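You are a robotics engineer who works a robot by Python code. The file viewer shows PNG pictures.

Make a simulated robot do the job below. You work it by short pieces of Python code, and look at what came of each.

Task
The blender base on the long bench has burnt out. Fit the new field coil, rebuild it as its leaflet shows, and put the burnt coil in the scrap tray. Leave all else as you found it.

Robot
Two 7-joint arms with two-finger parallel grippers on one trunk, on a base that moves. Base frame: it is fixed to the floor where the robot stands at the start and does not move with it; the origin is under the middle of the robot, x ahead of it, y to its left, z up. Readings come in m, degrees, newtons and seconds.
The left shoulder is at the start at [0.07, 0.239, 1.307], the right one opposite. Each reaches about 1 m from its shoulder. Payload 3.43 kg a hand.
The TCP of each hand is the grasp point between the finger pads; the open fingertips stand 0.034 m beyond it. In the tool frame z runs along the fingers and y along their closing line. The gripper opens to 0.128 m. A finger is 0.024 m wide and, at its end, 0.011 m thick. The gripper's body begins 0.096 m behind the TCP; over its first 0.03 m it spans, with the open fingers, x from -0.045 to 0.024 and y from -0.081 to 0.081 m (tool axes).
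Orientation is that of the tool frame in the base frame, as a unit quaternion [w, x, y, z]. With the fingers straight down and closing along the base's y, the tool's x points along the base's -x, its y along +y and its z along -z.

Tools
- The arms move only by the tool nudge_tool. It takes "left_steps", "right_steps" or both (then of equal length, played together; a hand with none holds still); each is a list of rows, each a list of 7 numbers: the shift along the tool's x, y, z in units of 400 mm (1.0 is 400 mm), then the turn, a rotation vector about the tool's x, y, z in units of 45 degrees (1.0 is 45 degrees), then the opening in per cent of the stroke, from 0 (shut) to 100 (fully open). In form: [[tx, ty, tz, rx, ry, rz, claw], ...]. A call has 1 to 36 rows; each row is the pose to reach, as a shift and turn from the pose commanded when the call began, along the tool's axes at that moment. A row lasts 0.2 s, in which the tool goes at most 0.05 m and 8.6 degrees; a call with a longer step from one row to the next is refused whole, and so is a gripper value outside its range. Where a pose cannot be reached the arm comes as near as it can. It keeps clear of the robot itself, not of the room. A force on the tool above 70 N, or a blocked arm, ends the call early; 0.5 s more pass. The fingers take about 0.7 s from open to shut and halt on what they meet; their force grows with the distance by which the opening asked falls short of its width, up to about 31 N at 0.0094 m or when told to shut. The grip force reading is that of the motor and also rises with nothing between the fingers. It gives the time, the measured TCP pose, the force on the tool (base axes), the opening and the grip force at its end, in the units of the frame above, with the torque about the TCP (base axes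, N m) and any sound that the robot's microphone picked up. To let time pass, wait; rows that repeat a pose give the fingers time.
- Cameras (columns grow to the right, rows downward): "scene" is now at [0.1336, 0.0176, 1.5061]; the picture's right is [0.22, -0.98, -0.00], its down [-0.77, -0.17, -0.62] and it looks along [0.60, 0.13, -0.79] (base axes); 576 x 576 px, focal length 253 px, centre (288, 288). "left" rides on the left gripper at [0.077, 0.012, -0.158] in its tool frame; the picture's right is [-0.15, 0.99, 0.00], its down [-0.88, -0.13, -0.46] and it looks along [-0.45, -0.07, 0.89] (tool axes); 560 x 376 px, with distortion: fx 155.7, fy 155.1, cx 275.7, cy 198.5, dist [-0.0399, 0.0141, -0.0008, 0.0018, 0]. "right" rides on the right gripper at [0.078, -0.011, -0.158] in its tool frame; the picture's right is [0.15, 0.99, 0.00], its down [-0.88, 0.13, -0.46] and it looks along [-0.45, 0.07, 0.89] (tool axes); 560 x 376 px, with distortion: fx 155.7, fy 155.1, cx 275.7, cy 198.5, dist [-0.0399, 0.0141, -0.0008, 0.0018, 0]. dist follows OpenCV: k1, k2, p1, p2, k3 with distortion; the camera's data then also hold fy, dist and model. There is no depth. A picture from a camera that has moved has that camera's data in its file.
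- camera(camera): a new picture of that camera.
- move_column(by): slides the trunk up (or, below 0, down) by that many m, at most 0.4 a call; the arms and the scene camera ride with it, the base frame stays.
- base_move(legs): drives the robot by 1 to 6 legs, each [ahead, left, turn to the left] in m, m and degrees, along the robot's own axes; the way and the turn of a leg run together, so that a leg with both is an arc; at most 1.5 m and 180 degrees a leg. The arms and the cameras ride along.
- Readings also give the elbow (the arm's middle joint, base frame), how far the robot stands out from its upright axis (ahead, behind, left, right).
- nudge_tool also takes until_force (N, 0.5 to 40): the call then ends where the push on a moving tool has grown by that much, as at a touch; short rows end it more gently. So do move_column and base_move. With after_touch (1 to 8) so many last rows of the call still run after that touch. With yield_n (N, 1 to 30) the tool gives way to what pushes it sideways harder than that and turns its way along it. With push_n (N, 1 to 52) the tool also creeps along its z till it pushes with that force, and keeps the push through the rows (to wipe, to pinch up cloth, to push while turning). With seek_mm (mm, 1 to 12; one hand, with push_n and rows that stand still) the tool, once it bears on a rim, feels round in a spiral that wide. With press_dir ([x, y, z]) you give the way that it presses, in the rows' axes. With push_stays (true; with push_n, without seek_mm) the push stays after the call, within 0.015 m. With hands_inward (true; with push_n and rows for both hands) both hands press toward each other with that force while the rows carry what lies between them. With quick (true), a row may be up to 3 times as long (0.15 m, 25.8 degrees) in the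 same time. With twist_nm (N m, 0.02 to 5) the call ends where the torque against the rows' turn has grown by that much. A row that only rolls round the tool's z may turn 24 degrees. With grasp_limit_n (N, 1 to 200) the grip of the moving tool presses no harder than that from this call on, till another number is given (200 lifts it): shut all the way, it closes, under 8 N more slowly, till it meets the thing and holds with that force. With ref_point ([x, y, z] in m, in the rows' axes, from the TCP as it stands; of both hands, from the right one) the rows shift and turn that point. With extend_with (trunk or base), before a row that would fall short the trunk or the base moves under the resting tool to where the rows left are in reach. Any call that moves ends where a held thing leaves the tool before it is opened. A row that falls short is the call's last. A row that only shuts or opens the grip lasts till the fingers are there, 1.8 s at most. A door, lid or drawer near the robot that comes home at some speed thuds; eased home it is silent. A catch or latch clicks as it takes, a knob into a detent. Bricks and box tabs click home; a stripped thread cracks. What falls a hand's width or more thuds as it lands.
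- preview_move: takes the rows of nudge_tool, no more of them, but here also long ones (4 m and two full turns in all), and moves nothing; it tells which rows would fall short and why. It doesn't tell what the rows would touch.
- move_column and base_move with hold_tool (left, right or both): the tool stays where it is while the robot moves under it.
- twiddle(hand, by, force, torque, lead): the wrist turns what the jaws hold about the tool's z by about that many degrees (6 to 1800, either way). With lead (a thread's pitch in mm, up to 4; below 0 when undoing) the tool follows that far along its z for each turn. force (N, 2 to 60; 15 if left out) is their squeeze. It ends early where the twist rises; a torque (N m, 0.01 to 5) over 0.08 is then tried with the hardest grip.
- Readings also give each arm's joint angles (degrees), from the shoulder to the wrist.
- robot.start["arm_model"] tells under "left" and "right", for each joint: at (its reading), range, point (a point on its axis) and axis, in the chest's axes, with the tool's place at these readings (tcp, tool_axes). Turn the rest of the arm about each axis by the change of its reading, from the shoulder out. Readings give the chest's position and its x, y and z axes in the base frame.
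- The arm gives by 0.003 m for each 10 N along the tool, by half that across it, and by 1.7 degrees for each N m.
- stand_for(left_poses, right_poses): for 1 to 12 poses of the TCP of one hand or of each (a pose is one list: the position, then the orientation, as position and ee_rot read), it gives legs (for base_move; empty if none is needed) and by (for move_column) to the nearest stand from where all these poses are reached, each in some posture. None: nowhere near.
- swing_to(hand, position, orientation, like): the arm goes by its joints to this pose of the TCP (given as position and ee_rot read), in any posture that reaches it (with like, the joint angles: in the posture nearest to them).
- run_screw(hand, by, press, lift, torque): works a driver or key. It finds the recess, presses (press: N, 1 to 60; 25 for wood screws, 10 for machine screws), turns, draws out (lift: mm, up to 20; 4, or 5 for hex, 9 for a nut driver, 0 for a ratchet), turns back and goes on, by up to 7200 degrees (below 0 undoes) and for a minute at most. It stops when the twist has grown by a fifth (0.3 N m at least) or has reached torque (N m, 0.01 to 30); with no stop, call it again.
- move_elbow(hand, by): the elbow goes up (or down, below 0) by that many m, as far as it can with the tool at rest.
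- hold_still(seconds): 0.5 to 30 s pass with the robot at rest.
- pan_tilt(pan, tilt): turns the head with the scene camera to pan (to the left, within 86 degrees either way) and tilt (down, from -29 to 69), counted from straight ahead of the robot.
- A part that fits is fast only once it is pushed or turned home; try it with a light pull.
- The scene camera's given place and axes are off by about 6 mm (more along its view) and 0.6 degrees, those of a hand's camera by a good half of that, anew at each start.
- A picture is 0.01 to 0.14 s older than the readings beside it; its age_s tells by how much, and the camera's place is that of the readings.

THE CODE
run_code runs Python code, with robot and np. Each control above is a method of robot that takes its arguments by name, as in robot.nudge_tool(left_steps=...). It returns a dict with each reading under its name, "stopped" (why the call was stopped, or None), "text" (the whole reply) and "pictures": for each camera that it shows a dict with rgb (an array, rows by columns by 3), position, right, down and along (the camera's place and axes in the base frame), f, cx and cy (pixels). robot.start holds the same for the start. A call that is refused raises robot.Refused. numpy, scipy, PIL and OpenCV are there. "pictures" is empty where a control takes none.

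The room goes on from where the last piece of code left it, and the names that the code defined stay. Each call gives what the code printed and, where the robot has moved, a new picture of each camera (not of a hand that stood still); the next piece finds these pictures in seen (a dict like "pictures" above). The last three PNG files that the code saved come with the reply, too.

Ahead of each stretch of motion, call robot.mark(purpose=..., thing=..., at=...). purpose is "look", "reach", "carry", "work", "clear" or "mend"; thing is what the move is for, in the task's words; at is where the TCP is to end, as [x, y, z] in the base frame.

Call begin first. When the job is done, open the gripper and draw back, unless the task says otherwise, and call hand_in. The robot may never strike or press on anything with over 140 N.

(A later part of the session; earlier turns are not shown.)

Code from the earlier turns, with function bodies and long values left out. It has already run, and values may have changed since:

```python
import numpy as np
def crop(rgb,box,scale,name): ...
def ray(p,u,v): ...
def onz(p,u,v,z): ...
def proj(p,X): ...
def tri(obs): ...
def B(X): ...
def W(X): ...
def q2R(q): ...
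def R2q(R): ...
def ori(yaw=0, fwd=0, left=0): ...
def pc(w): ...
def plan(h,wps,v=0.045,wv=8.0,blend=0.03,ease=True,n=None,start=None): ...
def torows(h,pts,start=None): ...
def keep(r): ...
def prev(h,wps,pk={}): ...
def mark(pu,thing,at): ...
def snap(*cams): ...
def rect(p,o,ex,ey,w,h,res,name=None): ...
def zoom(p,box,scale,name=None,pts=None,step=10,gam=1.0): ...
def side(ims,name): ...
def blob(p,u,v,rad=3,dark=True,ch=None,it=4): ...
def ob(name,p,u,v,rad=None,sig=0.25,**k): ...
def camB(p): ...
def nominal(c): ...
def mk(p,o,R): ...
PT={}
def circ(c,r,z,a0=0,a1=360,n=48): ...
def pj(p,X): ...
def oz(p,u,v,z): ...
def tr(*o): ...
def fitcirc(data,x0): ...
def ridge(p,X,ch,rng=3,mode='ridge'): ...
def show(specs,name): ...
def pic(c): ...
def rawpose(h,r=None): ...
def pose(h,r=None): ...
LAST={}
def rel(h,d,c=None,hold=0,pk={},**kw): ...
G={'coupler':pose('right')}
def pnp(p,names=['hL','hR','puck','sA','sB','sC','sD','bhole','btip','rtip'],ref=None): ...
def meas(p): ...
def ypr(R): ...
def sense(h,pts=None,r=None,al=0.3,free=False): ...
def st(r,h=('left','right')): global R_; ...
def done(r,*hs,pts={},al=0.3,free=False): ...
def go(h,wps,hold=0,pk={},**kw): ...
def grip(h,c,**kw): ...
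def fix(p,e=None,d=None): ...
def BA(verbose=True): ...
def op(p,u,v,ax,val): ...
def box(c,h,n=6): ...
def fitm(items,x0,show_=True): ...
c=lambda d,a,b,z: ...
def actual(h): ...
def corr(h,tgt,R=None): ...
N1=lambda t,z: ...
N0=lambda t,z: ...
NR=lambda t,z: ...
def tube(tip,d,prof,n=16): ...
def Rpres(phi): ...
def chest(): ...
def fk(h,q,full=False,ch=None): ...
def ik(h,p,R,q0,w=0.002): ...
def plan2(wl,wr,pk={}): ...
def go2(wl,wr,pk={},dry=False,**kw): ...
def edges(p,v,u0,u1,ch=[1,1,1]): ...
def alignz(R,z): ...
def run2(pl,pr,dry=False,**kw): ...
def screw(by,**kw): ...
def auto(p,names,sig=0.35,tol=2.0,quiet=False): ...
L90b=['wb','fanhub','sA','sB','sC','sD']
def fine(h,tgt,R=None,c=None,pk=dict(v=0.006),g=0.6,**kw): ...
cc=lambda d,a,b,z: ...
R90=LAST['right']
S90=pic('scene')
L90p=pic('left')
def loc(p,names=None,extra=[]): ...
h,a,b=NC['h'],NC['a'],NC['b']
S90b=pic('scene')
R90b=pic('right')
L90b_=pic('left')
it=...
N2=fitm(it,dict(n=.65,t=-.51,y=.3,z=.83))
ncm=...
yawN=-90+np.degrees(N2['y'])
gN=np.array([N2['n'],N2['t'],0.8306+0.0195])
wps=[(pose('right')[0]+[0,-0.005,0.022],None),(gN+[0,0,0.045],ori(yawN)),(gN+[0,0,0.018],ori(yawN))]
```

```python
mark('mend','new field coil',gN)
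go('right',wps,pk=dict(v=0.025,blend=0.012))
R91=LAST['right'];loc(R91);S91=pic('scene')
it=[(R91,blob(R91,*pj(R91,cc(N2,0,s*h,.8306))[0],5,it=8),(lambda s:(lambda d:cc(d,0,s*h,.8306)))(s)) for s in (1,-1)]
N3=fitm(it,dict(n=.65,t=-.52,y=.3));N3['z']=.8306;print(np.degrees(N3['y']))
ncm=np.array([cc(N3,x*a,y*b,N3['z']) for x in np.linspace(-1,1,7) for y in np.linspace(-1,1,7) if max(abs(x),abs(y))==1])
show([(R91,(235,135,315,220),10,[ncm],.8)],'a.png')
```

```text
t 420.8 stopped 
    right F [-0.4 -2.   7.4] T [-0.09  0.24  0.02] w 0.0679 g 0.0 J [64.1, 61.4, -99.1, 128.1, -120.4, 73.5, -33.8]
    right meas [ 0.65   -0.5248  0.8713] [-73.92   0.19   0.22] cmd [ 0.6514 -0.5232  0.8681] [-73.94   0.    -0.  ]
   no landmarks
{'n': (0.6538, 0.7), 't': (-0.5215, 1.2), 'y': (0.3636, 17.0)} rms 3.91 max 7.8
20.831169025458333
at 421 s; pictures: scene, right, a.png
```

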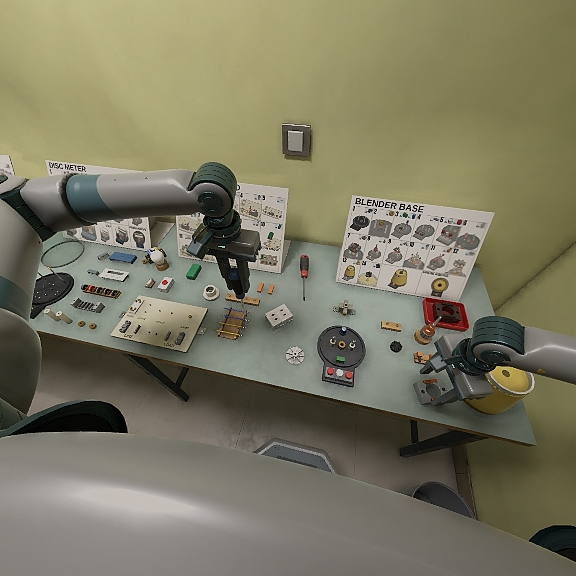

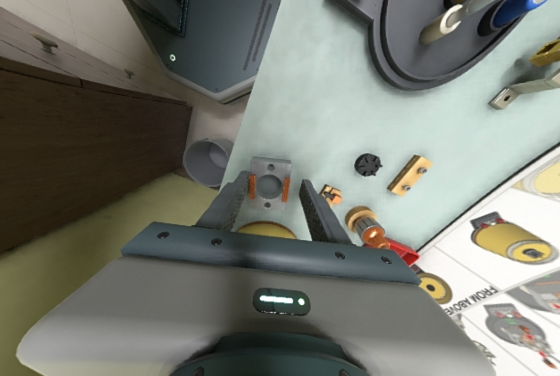

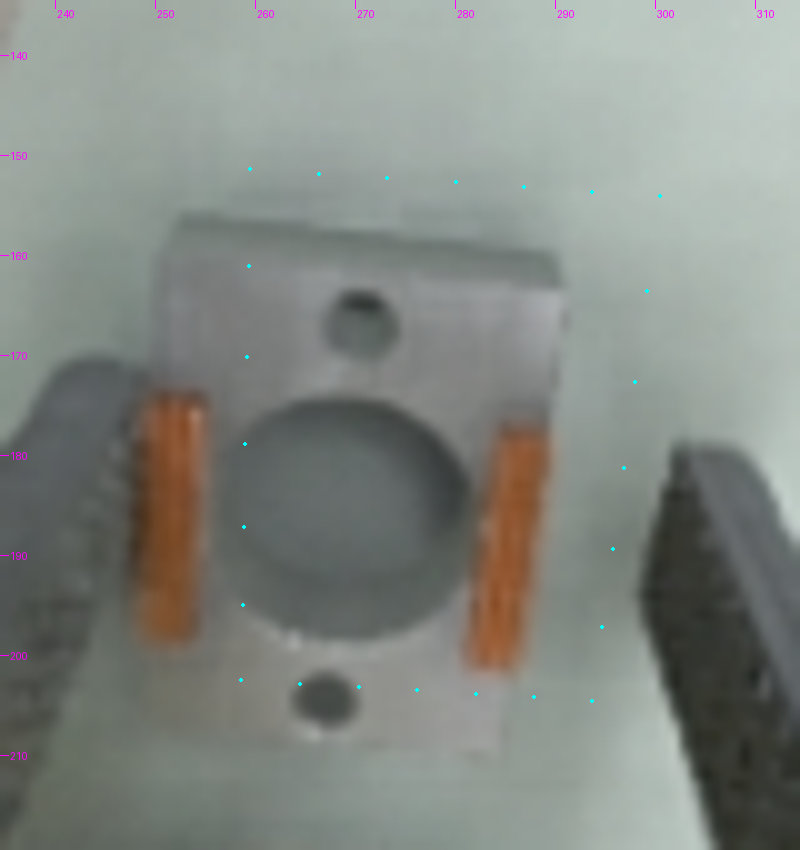

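```python
def findcoil(p,uvs,z=.8306):
    it=[(p,blob(p,*uv,5.5,it=8),(lambda s:(lambda d:cc(d,0,s*h,z)))(s)) for s,uv in zip((1,-1),uvs)]
    N=fitm(it,dict(n=.65,t=-.52,y=.3));N['z']=z;print('yaw',np.degrees(N['y']),[np.round(i[1],1) for i in it]);return N
R91b=pic('right');loc(R91b)
N3=findcoil(R91b,[(270.6,167),(267,204.4)])
yawN=-90+np.degrees(N3['y']);gN=np.array([N3['n'],N3['t'],0.8306+0.0195])
p0,R0=pose('right')
go('right',[(p0+[0,0,0.010],None),(gN+[0,0,0.027],ori(yawN),pc(.072))],pk=dict(v=0.008,blend=0.003))
R92=LAST['right'];loc(R92)
N4=findcoil(R92,[pj(R92,cc(N3,0,s*h,.8306))[0] for s in(1,-1)])
ncm=np.array([cc(N4,x*a,y*b,N4['z']) for x in np.linspace(-1,1,7) for y in np.linspace(-1,1,7) if max(abs(x),abs(y))==1])
show([(R92,(235,135,315,220),10,[ncm],.8)],'a.png')
```

```text
no landmarks
{'n': (0.6462, 0.5), 't': (-0.5354, 0.6), 'y': (0.3163, 17.3)} rms 0.16 max 0.3
yaw 18.125354841194774 [array([270.8, 166.5]), array([267. , 204.5])]
t 422.6 stopped 
    right F [ 0.6 -0.2 -0.6] T [-0.02  0.01  0.  ] w 0.0714 g 0.1 J [64.4, 63.4, -99.1, 129.2, -120.3, 73.1, -36.6]
    right meas [ 0.646  -0.5347  0.8771] [-72.14  -0.05   0.36] cmd [ 0.6461 -0.5352  0.8771] [-71.96  -0.01   0.11]
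   no landmarks
{'n': (0.6471, 0.5), 't': (-0.5357, 0.5), 'y': (0.323, 17.5)} rms 0.13 max 0.2
yaw 18.505976092272 [array([277.6, 160.4]), array([272.2, 198.6])]
at 423 s; pictures: scene, right, a.png
```

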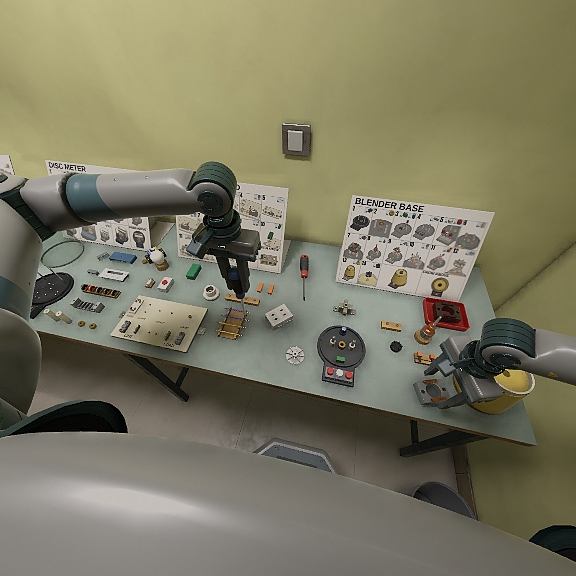

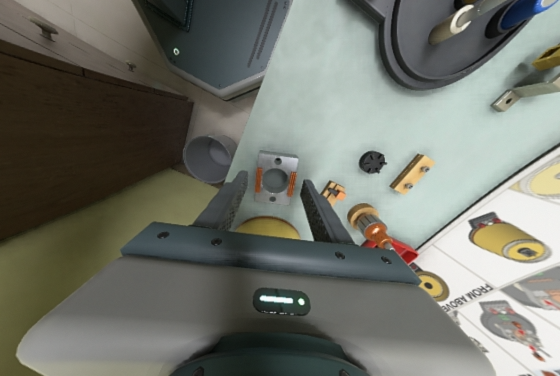

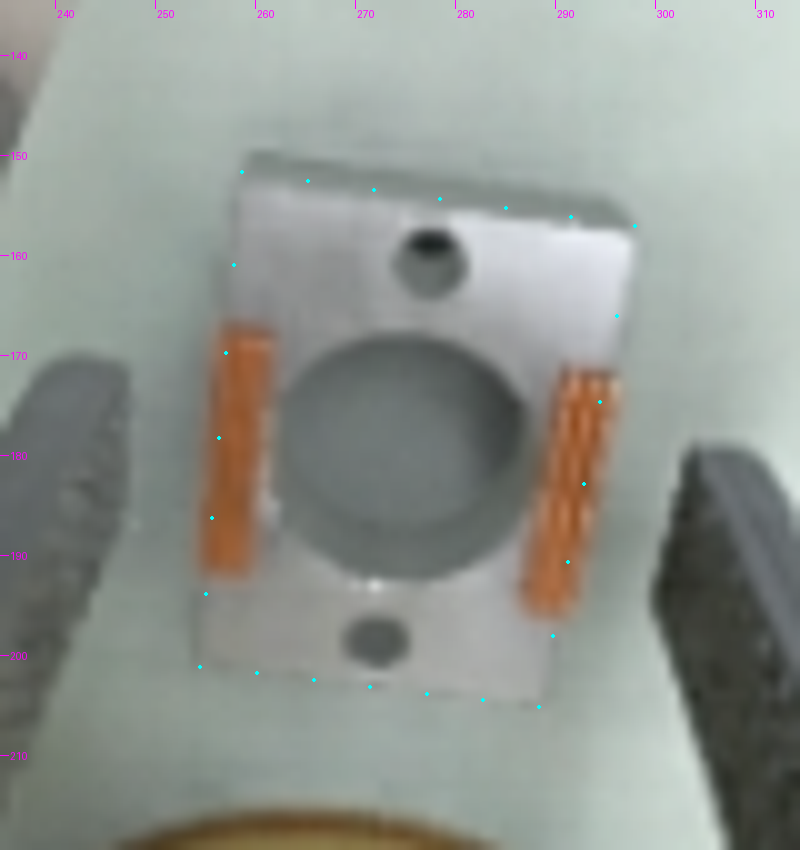

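```python
print(pose('right'))
print(N4)
p=pic('right'); s=pic('scene')
show([(p,(130,60,430,330),3,None,1.0)],'a.png')
```

```text
(array([ 0.6461, -0.5352,  0.8771]), Rotation.from_matrix(array([[-0.3098,  0.9508,  0.0003],
                            [ 0.9508,  0.3098,  0.0019],
                            [ 0.0017,  0.0008, -1.    ]])))
{'n': np.float64(0.6470580163807191), 't': np.float64(-0.5357011718610601), 'y': np.float64(0.3229902141055004), 'z': 0.8306}
at 423 s; pictures: a.png
```

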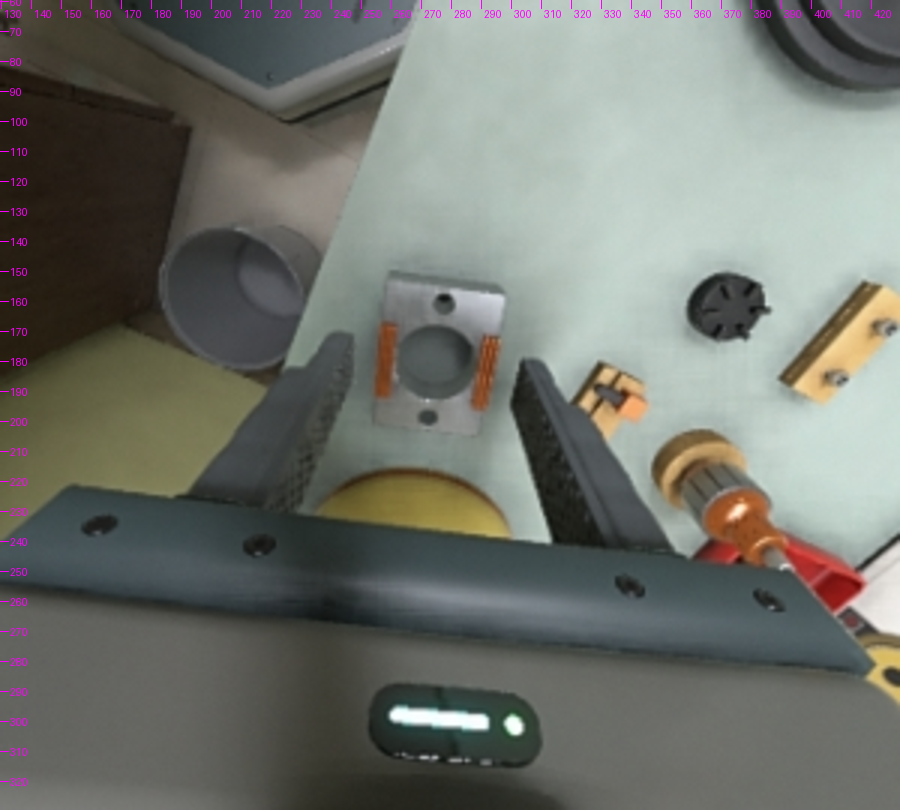

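```python
N5=findcoil(p,[(278,160),(272.5,198.5)])
print(N5)
pts=[cc(N5,sa*b,sb*a,z) for sa in(-1,1) for sb in (-1,1) for z in (0.8306,0.800)]
show([(p,(225,130,325,220),9,[np.array(pts)],1.0)],'a.png')
```

```text
{'n': (0.6471, 0.5), 't': (-0.5357, 0.5), 'y': (0.323, 17.5)} rms 0.14 max 0.2
yaw 18.505238616105125 [array([277.6, 160.4]), array([272.2, 198.6])]
{'n': np.float64(0.647060193127443), 't': np.float64(-0.5356941370046672), 'y': np.float64(0.32297734271823336), 'z': 0.8306}
at 423 s; pictures: a.png
```

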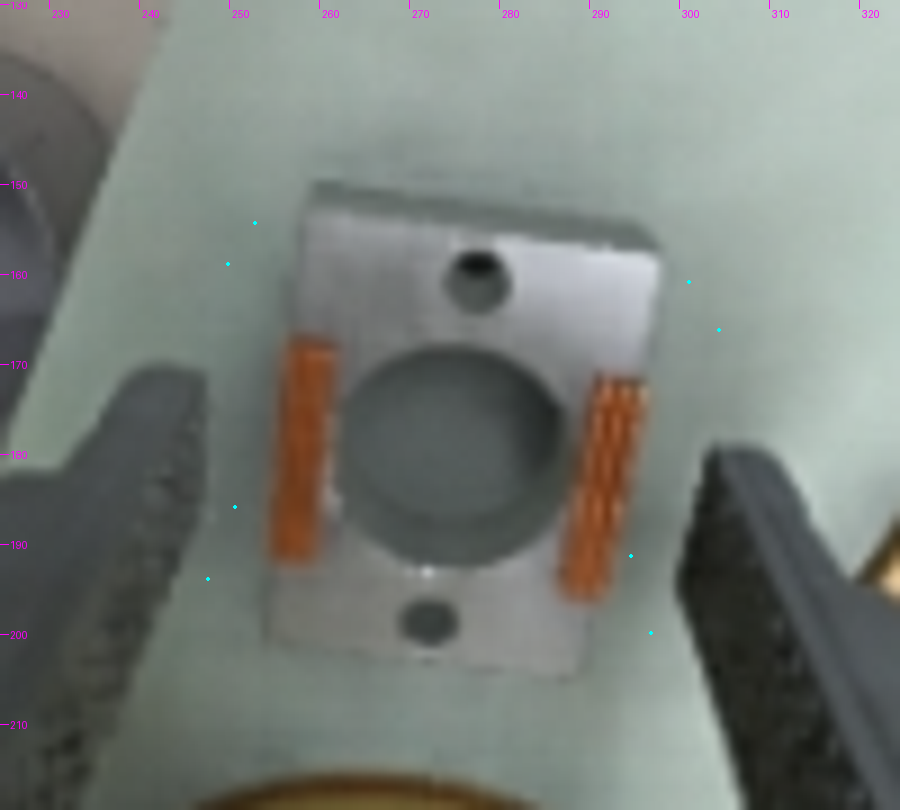

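```python
tgt=np.array([0.6471,-0.5357,0.850])
mark('reach','new field coil',tgt)
r=fine('right',tgt,R=ori(-71.5),c=pc(0.068),pk=dict(v=0.008),until_force=4)
p=LAST['right'];show([(p,(215,120,335,230),7,None,1.0)],'a.png')
```

```text
t 424.4 stopped 
    right F [ 0.2  0.6 -0.3] T [0.02 0.01 0.02] w 0.069 g 0.0 J [61.8, 61.9, -99.9, 126.3, -123.0, 71.3, -37.0]
    right meas [ 0.6472 -0.5365  0.8489] [-71.69  -0.02  -0.08] cmd [ 0.6472 -0.5362  0.8497] [-71.56  -0.01  -0.02]
at 424 s; pictures: scene, right, a.png
```

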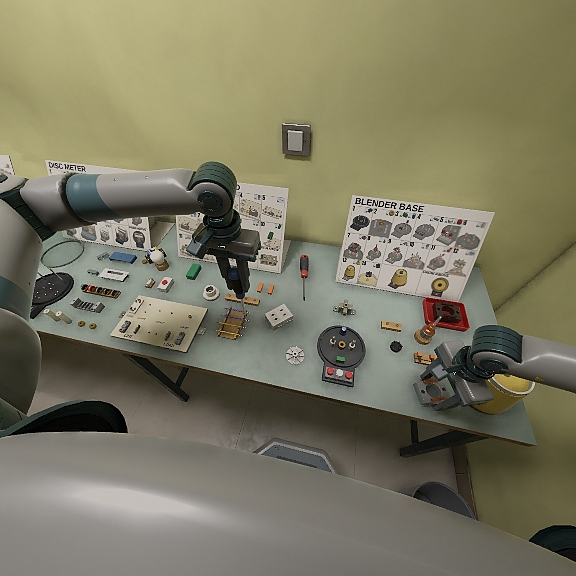

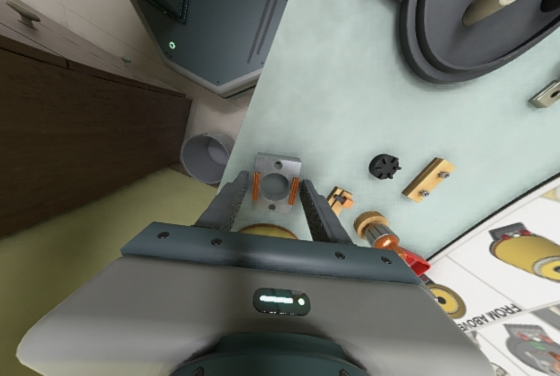

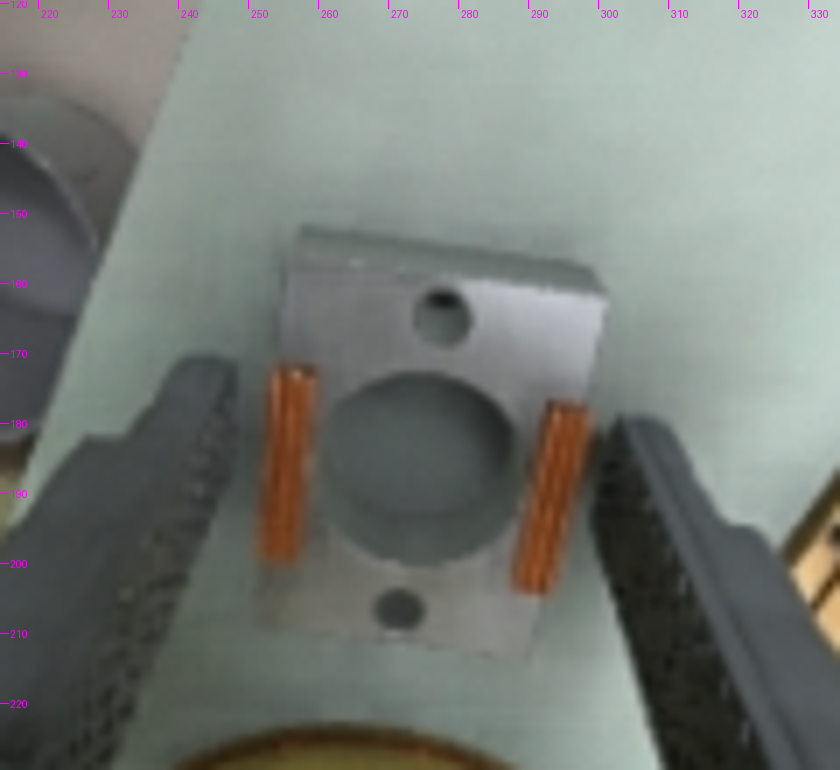

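```python
N6=findcoil(p,[(277.6,164),(271.5,206.5)])
r=grip('right',0)
p=LAST['right']
N7=findcoil(p,[(277.6,164),(271.5,206.5)])
show([(p,(215,120,335,230),7,None,1.0)],'a.png')
```

```text
{'n': (0.6471, 0.5), 't': (-0.5353, 0.5), 'y': (0.3241, 15.5)} rms 0.23 max 0.4
yaw 18.567511436384812 [array([278.1, 163.9]), array([271.6, 206.6])]
t 425.4 stopped 
    right F [0.  1.8 0.6] T [-0.03  0.04 -0.03] w 0.0538 g 31.3 J [61.7, 62.0, -99.9, 126.3, -123.1, 71.2, -37.0]
    right meas [ 0.6471 -0.5365  0.8489] [-71.68  -0.03  -0.07] cmd [ 0.6472 -0.5362  0.8496] [-71.57  -0.01  -0.03]
{'n': (0.6469, 0.5), 't': (-0.5357, 0.5), 'y': (0.3245, 15.4)} rms 0.16 max 0.3
yaw 18.594099401044343 [array([278. , 164.3]), array([271.5, 206.7])]
at 425 s; pictures: scene, right, a.png
```

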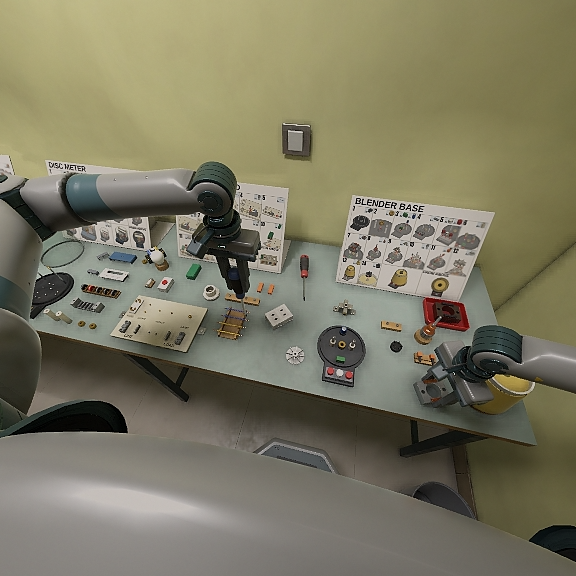

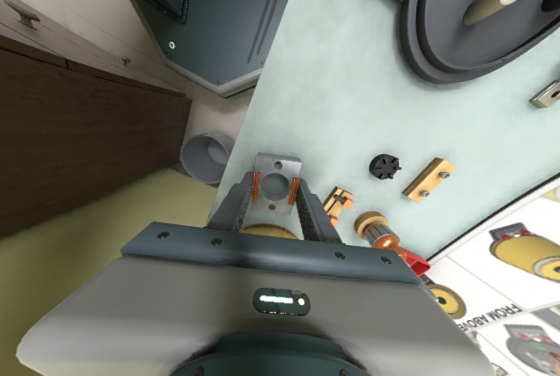

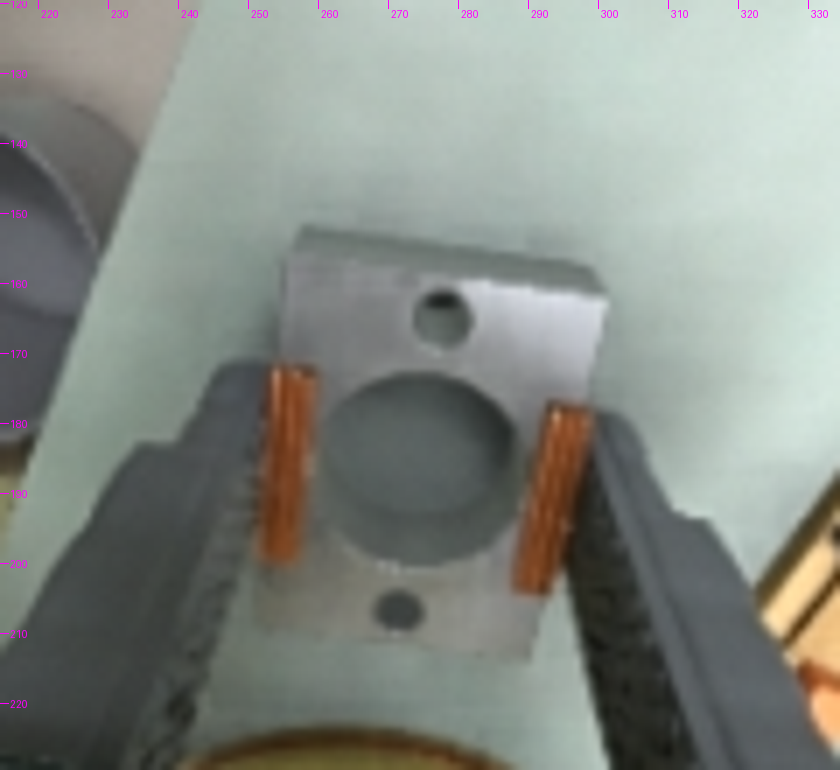

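```python
t0,R0=meas(p)
CH=R0.inv().apply(np.array([N7['n'],N7['t'],0.8306])-t0);print('coil centre in hand',CH)
dy=np.degrees(N7['y'])-ypr(R0)[0]-90;print(dy)
Rc=ori(-90-dy)
Acen=np.array([0.7289,-0.2907,0.8627+0.0235+0.006])
hov=Acen-Rc.apply(CH);print(hov)
mark('carry','new field coil',hov-[0,0,0.032])
r=go('right',[((0.648,-0.533,0.90),None,None),((0.715,-0.34,0.94),Rc,None),((hov[0],hov[1],0.935),Rc,None),(hov,Rc,None)],pk=dict(v=0.035))
p=LAST['right'];loc(p,L90b)
show([(p,(205,120,345,240),6,[np.array([PT['uL'],PT['uR']])],1.0)],'a.png')
```

```text
coil centre in hand [0.0009 0.0002 0.0183]
0.27409940104435293
[ 0.7287 -0.2916  0.9105]
t 428.9 stopped 
    right F [-0.   0.4 -4.6] T [-0.02 -0.02 -0.02] w 0.0538 g 30.7 J [68.1, 27.3, -92.3, 114.9, -113.4, 87.1, -1.0]
    right meas [ 0.7268 -0.2927  0.9113] [-90.25  -0.33  -0.02] cmd [ 0.7282 -0.2919  0.9107] [-90.27  -0.1   -0.01]
    wb(-0.3,0.3) fanhub(-0.4,0.2) sB(-0.1,-0.3)
   loc [ 0.7271 -0.2925  0.9108] [-90.28  -0.32  -0.03] n 3 rms px 0.12
at 429 s; pictures: scene, right, a.png
```

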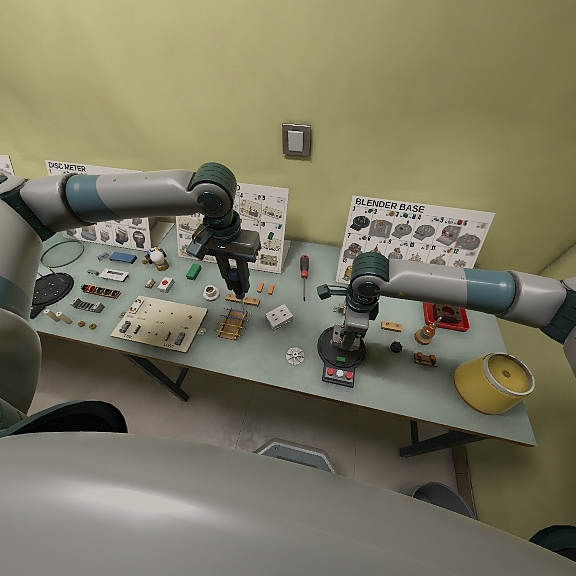

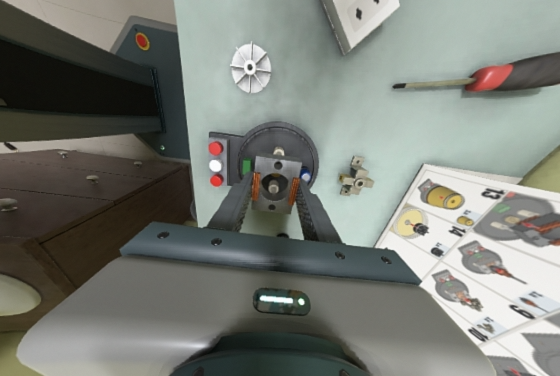

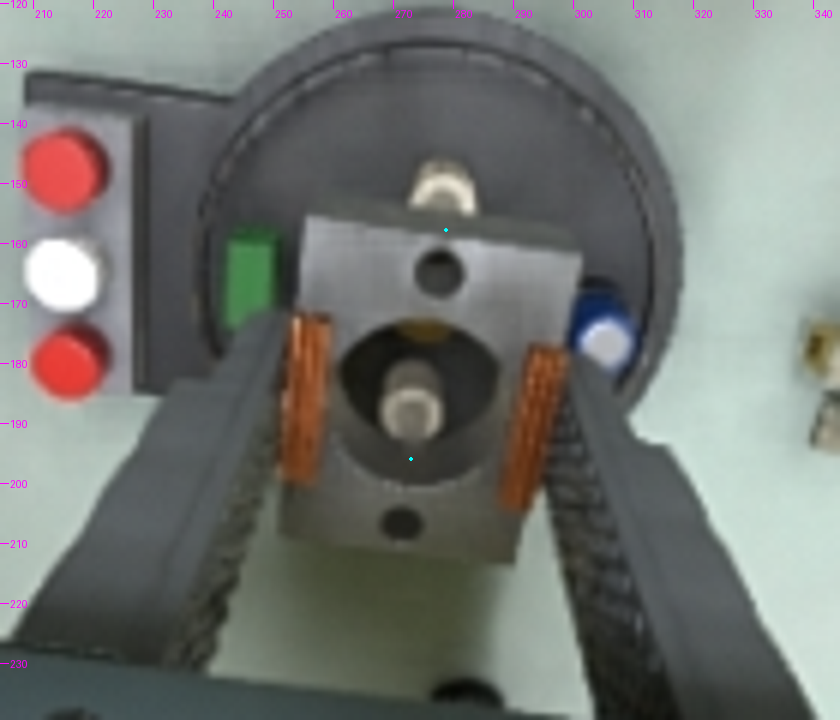

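```python
loc(p,['wb','fanhub','cap','sA','sB','sC','sD'])
tb,Rb=p['best']
ztop=(tb+Rb.apply(CH))[2]
N8=findcoil(p,[(277.8,164.6),(271.5,206.7)],z=ztop)
print(ztop,Rb.inv().apply(np.array([N8['n'],N8['t'],ztop])-tb))
bot=tb+Rb.apply(CH+[0,0,0.0235]);print('bottom centre',bot)
show([(p,(245,135,315,215),11,[circ(PT['uL'],0.0065,0.8365,n=24),circ(PT['uR'],0.0065,0.8365,n=24),circ(PT['uL'],0.0038,0.8627,n=24),circ(PT['uR'],0.0038,0.8627,n=24)],1.0)],'a.png')
```

```text
cap(-0.1,-0.4)
   loc [ 0.7271 -0.2927  0.9111] [-90.28  -0.33  -0.04] n 4 rms px 0.2
{'n': (0.7274, 0.4), 't': (-0.2925, 0.5), 'y': (0.0039, 15.4)} rms 0.08 max 0.1
yaw 0.2251424148742373 [array([277.7, 164.9]), array([271.5, 207.1])]
0.8928641011516827 [0.0002 0.0002 0.0183]
bottom centre [ 0.7275 -0.2918  0.8694]
at 429 s; pictures: a.png
```

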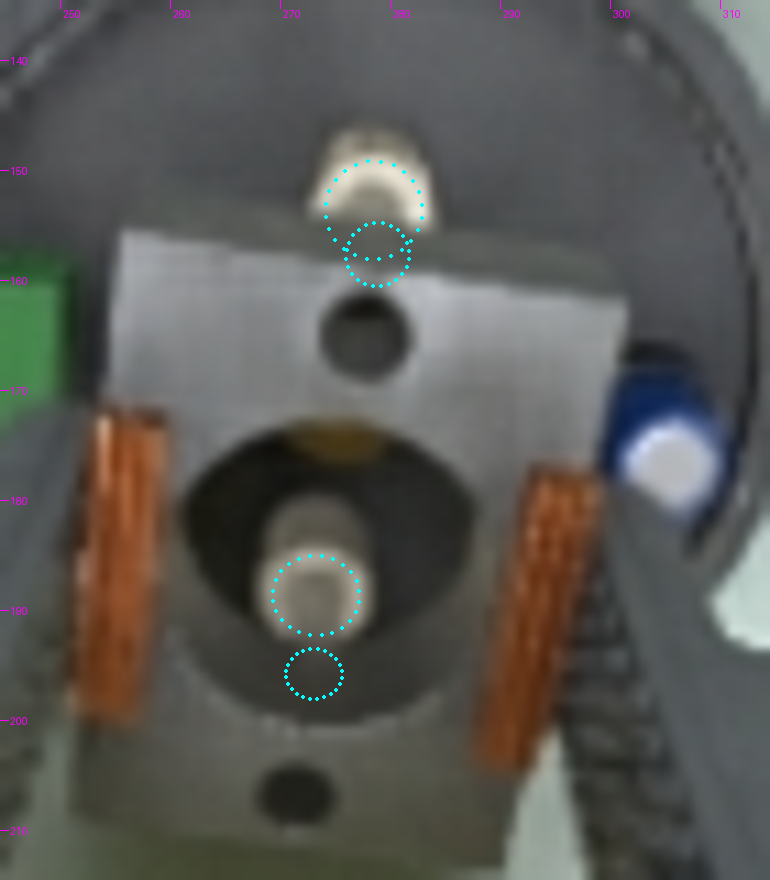

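```python
tgt=tb+np.array([0.0014,0.0015,-0.005])
r=fine('right',tgt,pk=dict(v=0.003))
p=LAST['right'];loc(p,['wb','fanhub','cap','sA','sB','sC','sD'])
tb,Rb=p['best'];CH2=np.array([0.0005,0.0002,0.0183])
print('bottom centre',tb+Rb.apply(CH2+[0,0,0.0235]))
show([(p,(245,135,315,215),11,[circ(PT['uL'],0.0065,0.8365,n=24),circ(PT['uR'],0.0065,0.8365,n=24),circ(PT['uL'],0.0038,0.8627,n=24),circ(PT['uR'],0.0038,0.8627,n=24)],1.0)],'a.png')
```

```text
t 430.0 stopped 
    right F [ 0.1  0.1 -5.3] T [-0.01 -0.   -0.04] w 0.0538 g 30.7 J [67.9, 27.1, -92.4, 114.1, -113.6, 86.8, -1.4]
    right meas [ 0.73   -0.2913  0.9069] [-90.28  -0.17  -0.04] cmd [ 0.7291 -0.2907  0.9059] [-90.27  -0.1   -0.01]
    wb(-0.2,0.3) fanhub(-0.2,0.1) cap(0.3,-1.3) sB(-0.1,-0.1)
   loc [ 0.73   -0.2915  0.9072] [-90.32  -0.18  -0.03] n 4 rms px 0.45
bottom centre [ 0.7303 -0.291   0.8654]
at 430 s; pictures: scene, right, a.png
```

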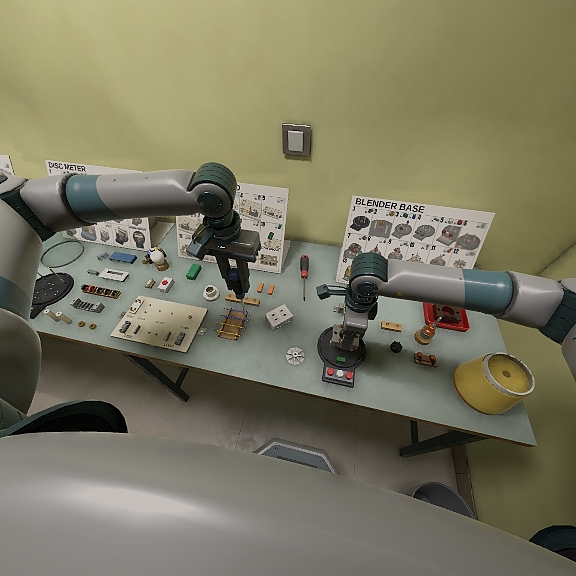

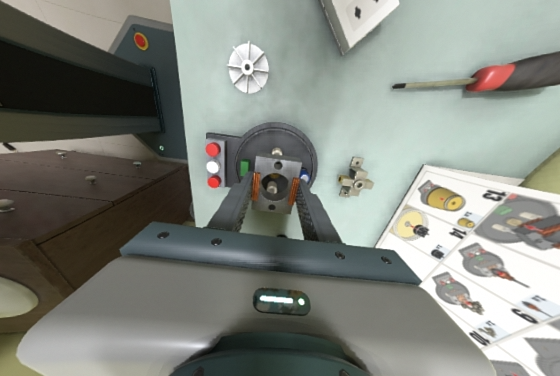

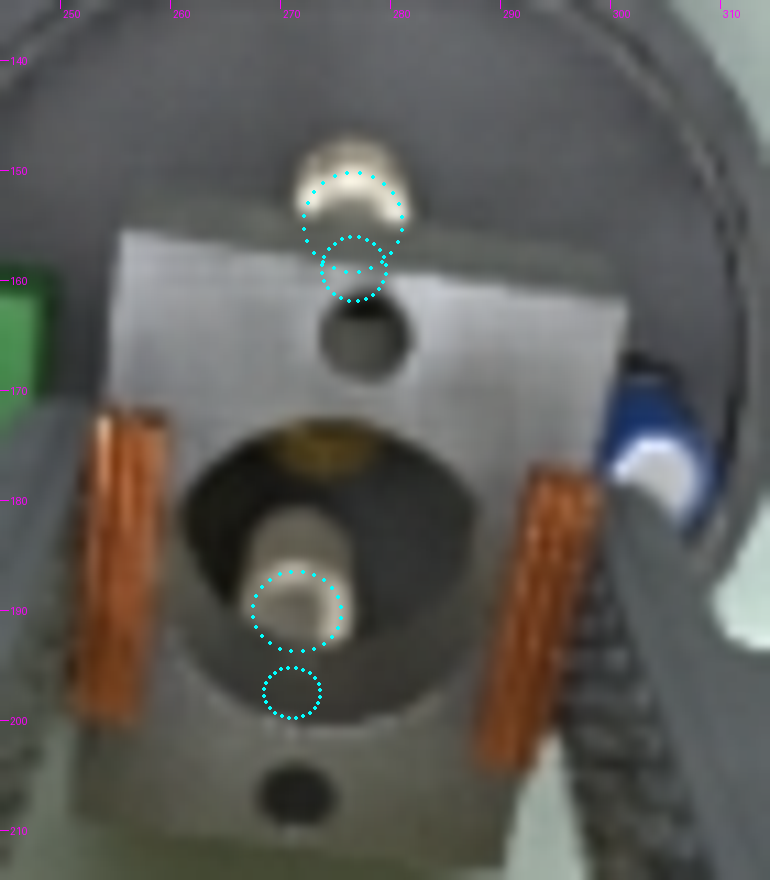

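```python
r=rel('right',[-0.0009,0.0002,-0.0016],pk=dict(n=3,ease=False))
p=LAST['right'];loc(p,['wb','fanhub','sA','sB','sC','sD'])
tb,Rb=p['best']
print('bottom centre',tb+Rb.apply(CH2+[0,0,0.0235]))
show([(p,(245,135,315,215),11,[circ(PT['uL'],0.0075,0.8365,n=24),circ(PT['uR'],0.0075,0.8365,n=24)],1.0)],'a.png')
```

```text
t 431.0 stopped 
    right F [ 0.2 -0.2 -5. ] T [ 0.02  0.01 -0.01] w 0.0538 g 31.6 J [67.6, 27.1, -92.5, 114.0, -113.9, 86.6, -1.5]
    right meas [ 0.7299 -0.2919  0.9039] [-90.22  -0.23   0.01] cmd [ 0.7282 -0.2905  0.9043] [-90.27  -0.1   -0.01]
    wb(0.5,0.7) fanhub(0.3,1.1)
   loc [ 0.7294 -0.291   0.904 ] [-90.22  -0.22   0.02] n 2 rms px 0.1
bottom centre [ 0.7298 -0.2905  0.8622]
at 431 s; pictures: scene, a.png
```

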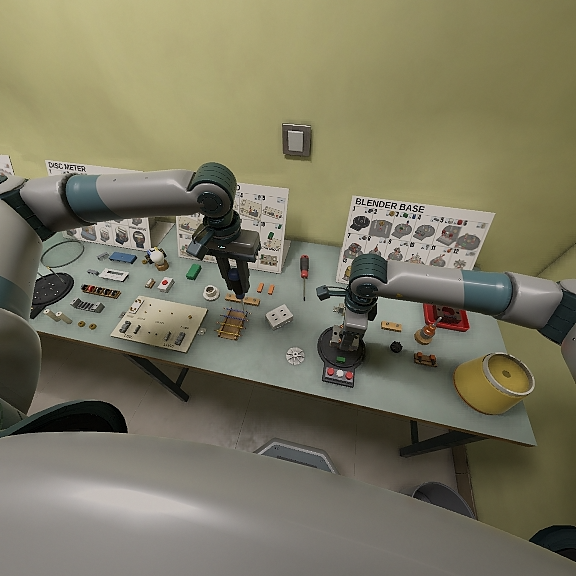

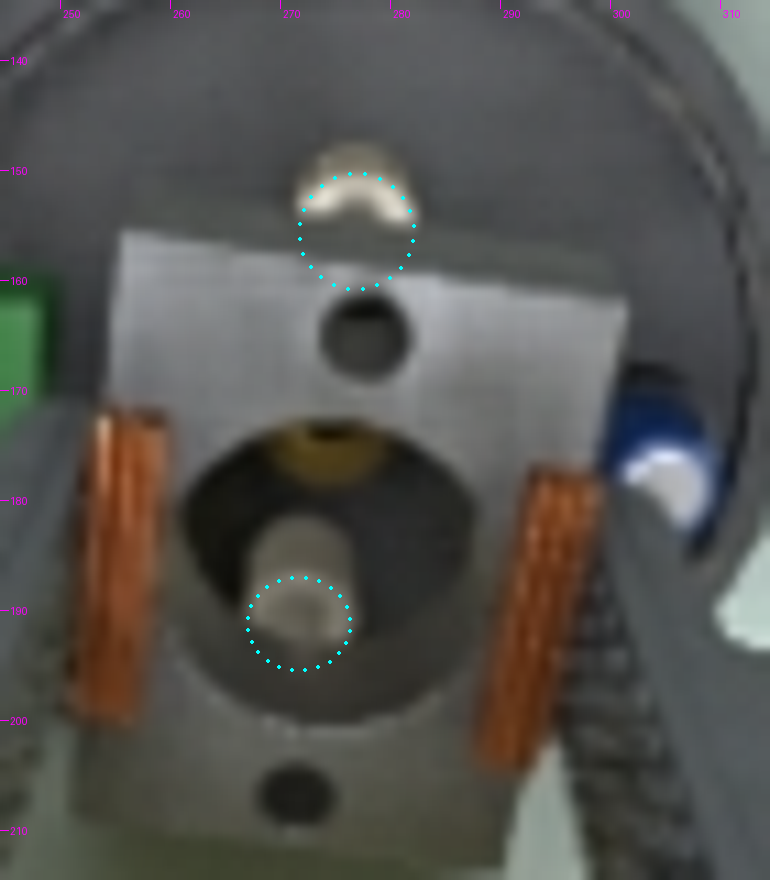

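```python
mark('carry','new field coil',[0.7287,-0.2912,0.878])
r=rel('right',[0.0001,0,-0.028],pk=dict(v=0.0025,ease=False),until_force=4)
p=LAST['right'];loc(p,['wb','fanhub','sA','sB','sC','sD'])
tb,Rb=p['best']
print('bottom centre',tb+Rb.apply(CH2+[0,0,0.0235]))
show([(p,(225,125,335,225),8,None,1.0)],'a.png')
```

```text
t 434.4 stopped stopped in row 12 (right hand): the force on the tool changed by as much as was asked; the
    right F [-0.6  0.1 -3.7] T [-0.03  0.04  0.02] w 0.0538 g 30.7 J [65.6, 26.6, -93.7, 111.8, -116.3, 84.9, -2.4]
    right meas [ 0.7287 -0.2904  0.8782] [-90.27  -0.22  -0.15] cmd [ 0.7284 -0.2905  0.8782] [-90.27  -0.13  -0.05]
    wb(-0.3,-0.0) fanhub(-0.2,0.1)
   loc [ 0.7289 -0.2903  0.8782] [-90.27  -0.22  -0.15] n 2 rms px 0.07
bottom centre [ 0.7293 -0.2899  0.8364]
at 434 s; pictures: scene, right, a.png
```

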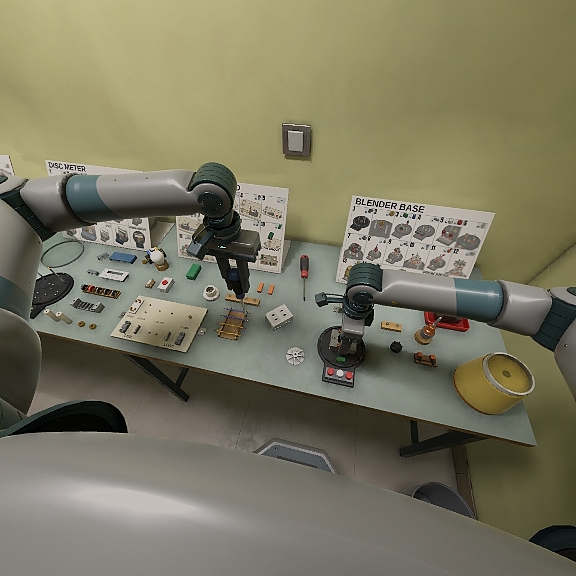

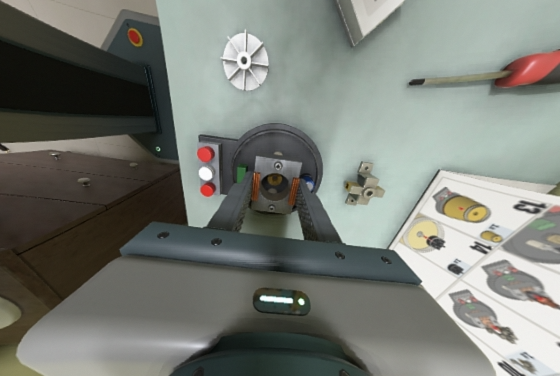

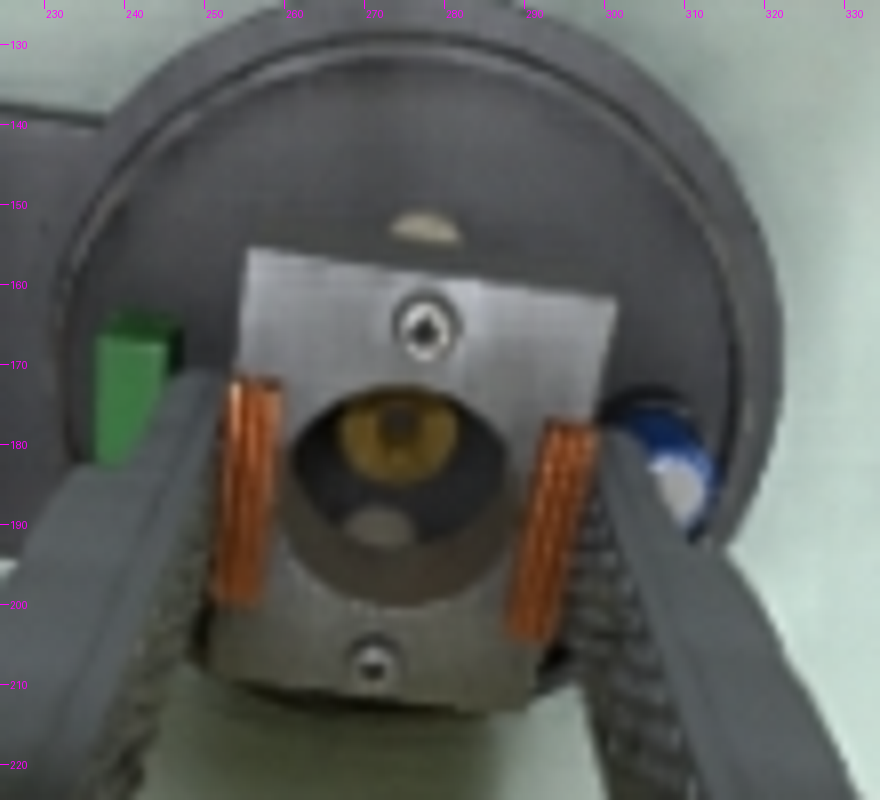

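```python
print({k:(v if not isinstance(v,tuple) else (v[0],ypr(v[1]))) for k,v in G.items() if 'rot' in k})
G['newcoil']=(tb,Rb)
mark('clear','new field coil',[0.7287,-0.2906,0.92])
r=grip('right',pc(0.064))
mark('reach','rotor',[0.819,-0.5335,0.9235])
r=go('right',[((0.7287,-0.2906,0.915),None,None),((0.76,-0.38,0.972),ori(-90),pc(0.045)),((0.819,-0.5335,0.975),ori(-90),pc(0.03)),((0.819,-0.5335,0.964),ori(-90),pc(0.03))],pk=dict(v=0.04))
p=LAST['right'];loc(p,['wb','fanhub','sA','sB','sC','sD','cap'])
show([(p,(225,125,335,225),8,None,1.0)],'a.png')
```

```text
{'rotor': (array([ 0.7282, -0.2911,  0.9344]), array([-90.13,  -0.04,   0.37])), 'rotor_park': (array([ 0.8184, -0.5355,  0.9233]), array([-90.15,   0.11,   0.12]))}
t 434.9 stopped 
    right F [ 0.7 -0.2  0.1] T [0.01 0.03 0.03] w 0.0639 g 0.1 J [65.6, 26.6, -93.7, 111.7, -116.2, 84.9, -2.6]
    right meas [ 0.729  -0.2908  0.8785] [-90.22  -0.21  -0.17] cmd [ 0.7285 -0.2905  0.8782] [-90.26  -0.14  -0.06]
t 438.7 stopped 
    right F [-0.6  0.4  0. ] T [-0.01  0.02  0.  ] w 0.0303 g 0.1 J [74.1, 52.9, -87.3, 105.6, -102.1, 82.6, -37.0]
    right meas [ 0.8208 -0.5345  0.9633] [-89.77  -0.1    0.29] cmd [ 0.8195 -0.5338  0.9638] [-89.93  -0.03   0.09]
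    
   no landmarks
at 439 s; pictures: scene, right, a.png
```

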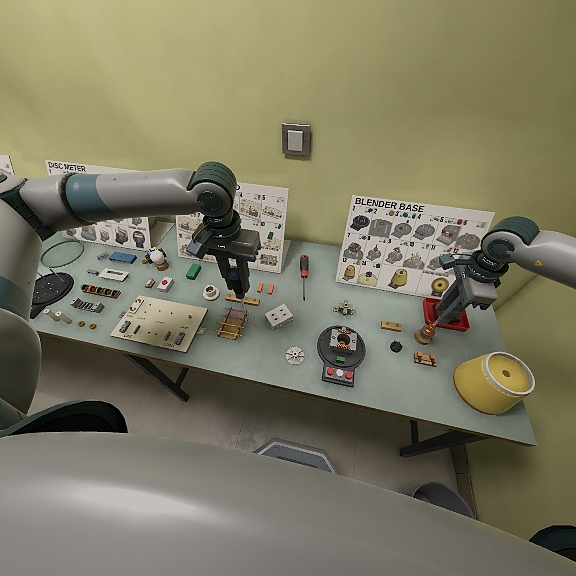

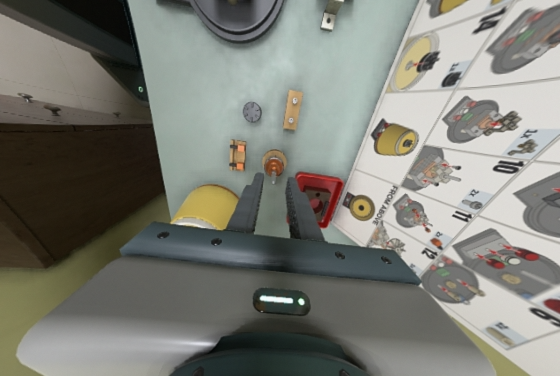

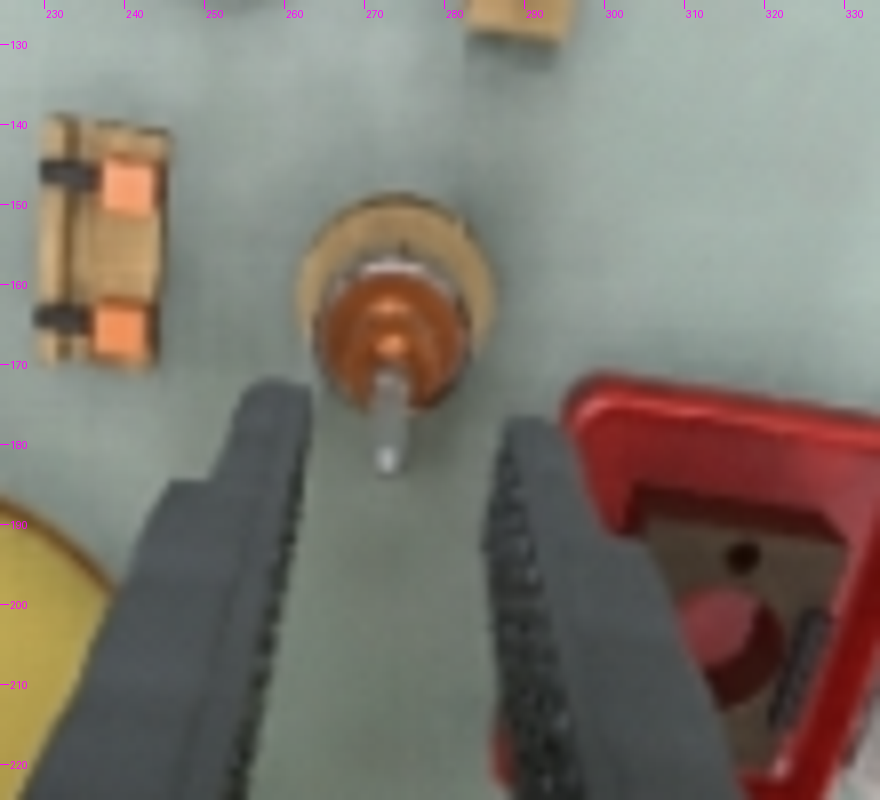

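```python
u,v=blob(p,273,181.5,2.5,dark=False);print(u,v,oz(p,u,v,0.924))
print('commutator/winding centre',oz(p,273.5,167.3,0.862), 'puck',oz(p,274,161.5,0.815))
s=pic('scene')
def rot_model(lo,top):
    d=np.array(top)-np.array(lo);L=np.linalg.norm(d)
    return tube(np.array(lo),d,[(0.0,0.0025),(0.025,0.0165),(0.050,0.0165),(0.066,0.0085),(0.078,0.0085),(L,0.0025)],n=20)
top=oz(p,u,v,0.924)
M=rot_model([0.8185,-0.5355,0.802],top)
show([(p,(255,140,295,190),14,[M],1.0),(s,(410,305,450,355),14,[M],1.0)],'a.png')
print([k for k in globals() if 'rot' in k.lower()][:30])
```

```text
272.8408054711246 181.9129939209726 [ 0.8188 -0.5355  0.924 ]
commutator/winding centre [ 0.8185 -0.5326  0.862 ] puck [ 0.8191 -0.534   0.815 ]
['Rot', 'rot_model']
at 439 s; pictures: a.png
```

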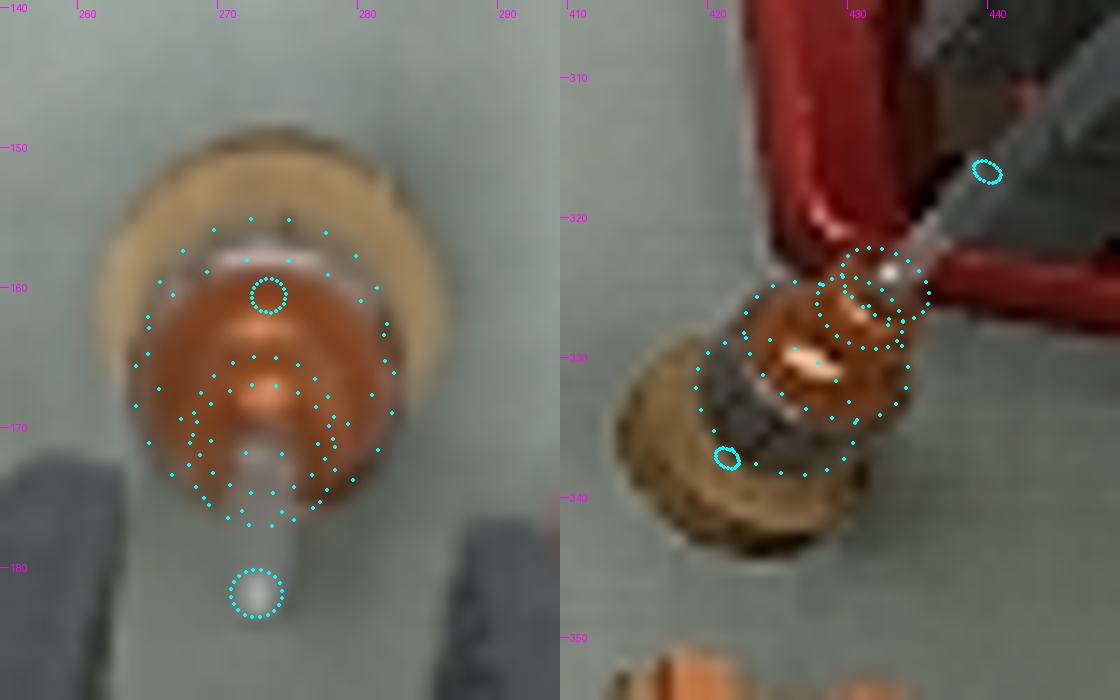

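```python
PR0=p
r=fine('right',[0.8188,-0.5352,0.9237],c=pc(0.02),pk=dict(v=0.012),until_force=4)
p=LAST['right'];PR1=p
show([(p,(245,140,305,210),12,None,1.0)],'a.png')
```

```text
t 441.3 stopped 
    right F [0.6 0.3 1. ] T [-0.03  0.01 -0.03] w 0.0198 g 0.0 J [70.6, 51.9, -88.3, 103.2, -104.6, 79.5, -37.7]
    right meas [ 0.8192 -0.5337  0.9233] [-89.91   0.28   0.27] cmd [ 0.8184 -0.5345  0.9238] [-89.93   0.06   0.14]
at 441 s; pictures: scene, right, a.png
```

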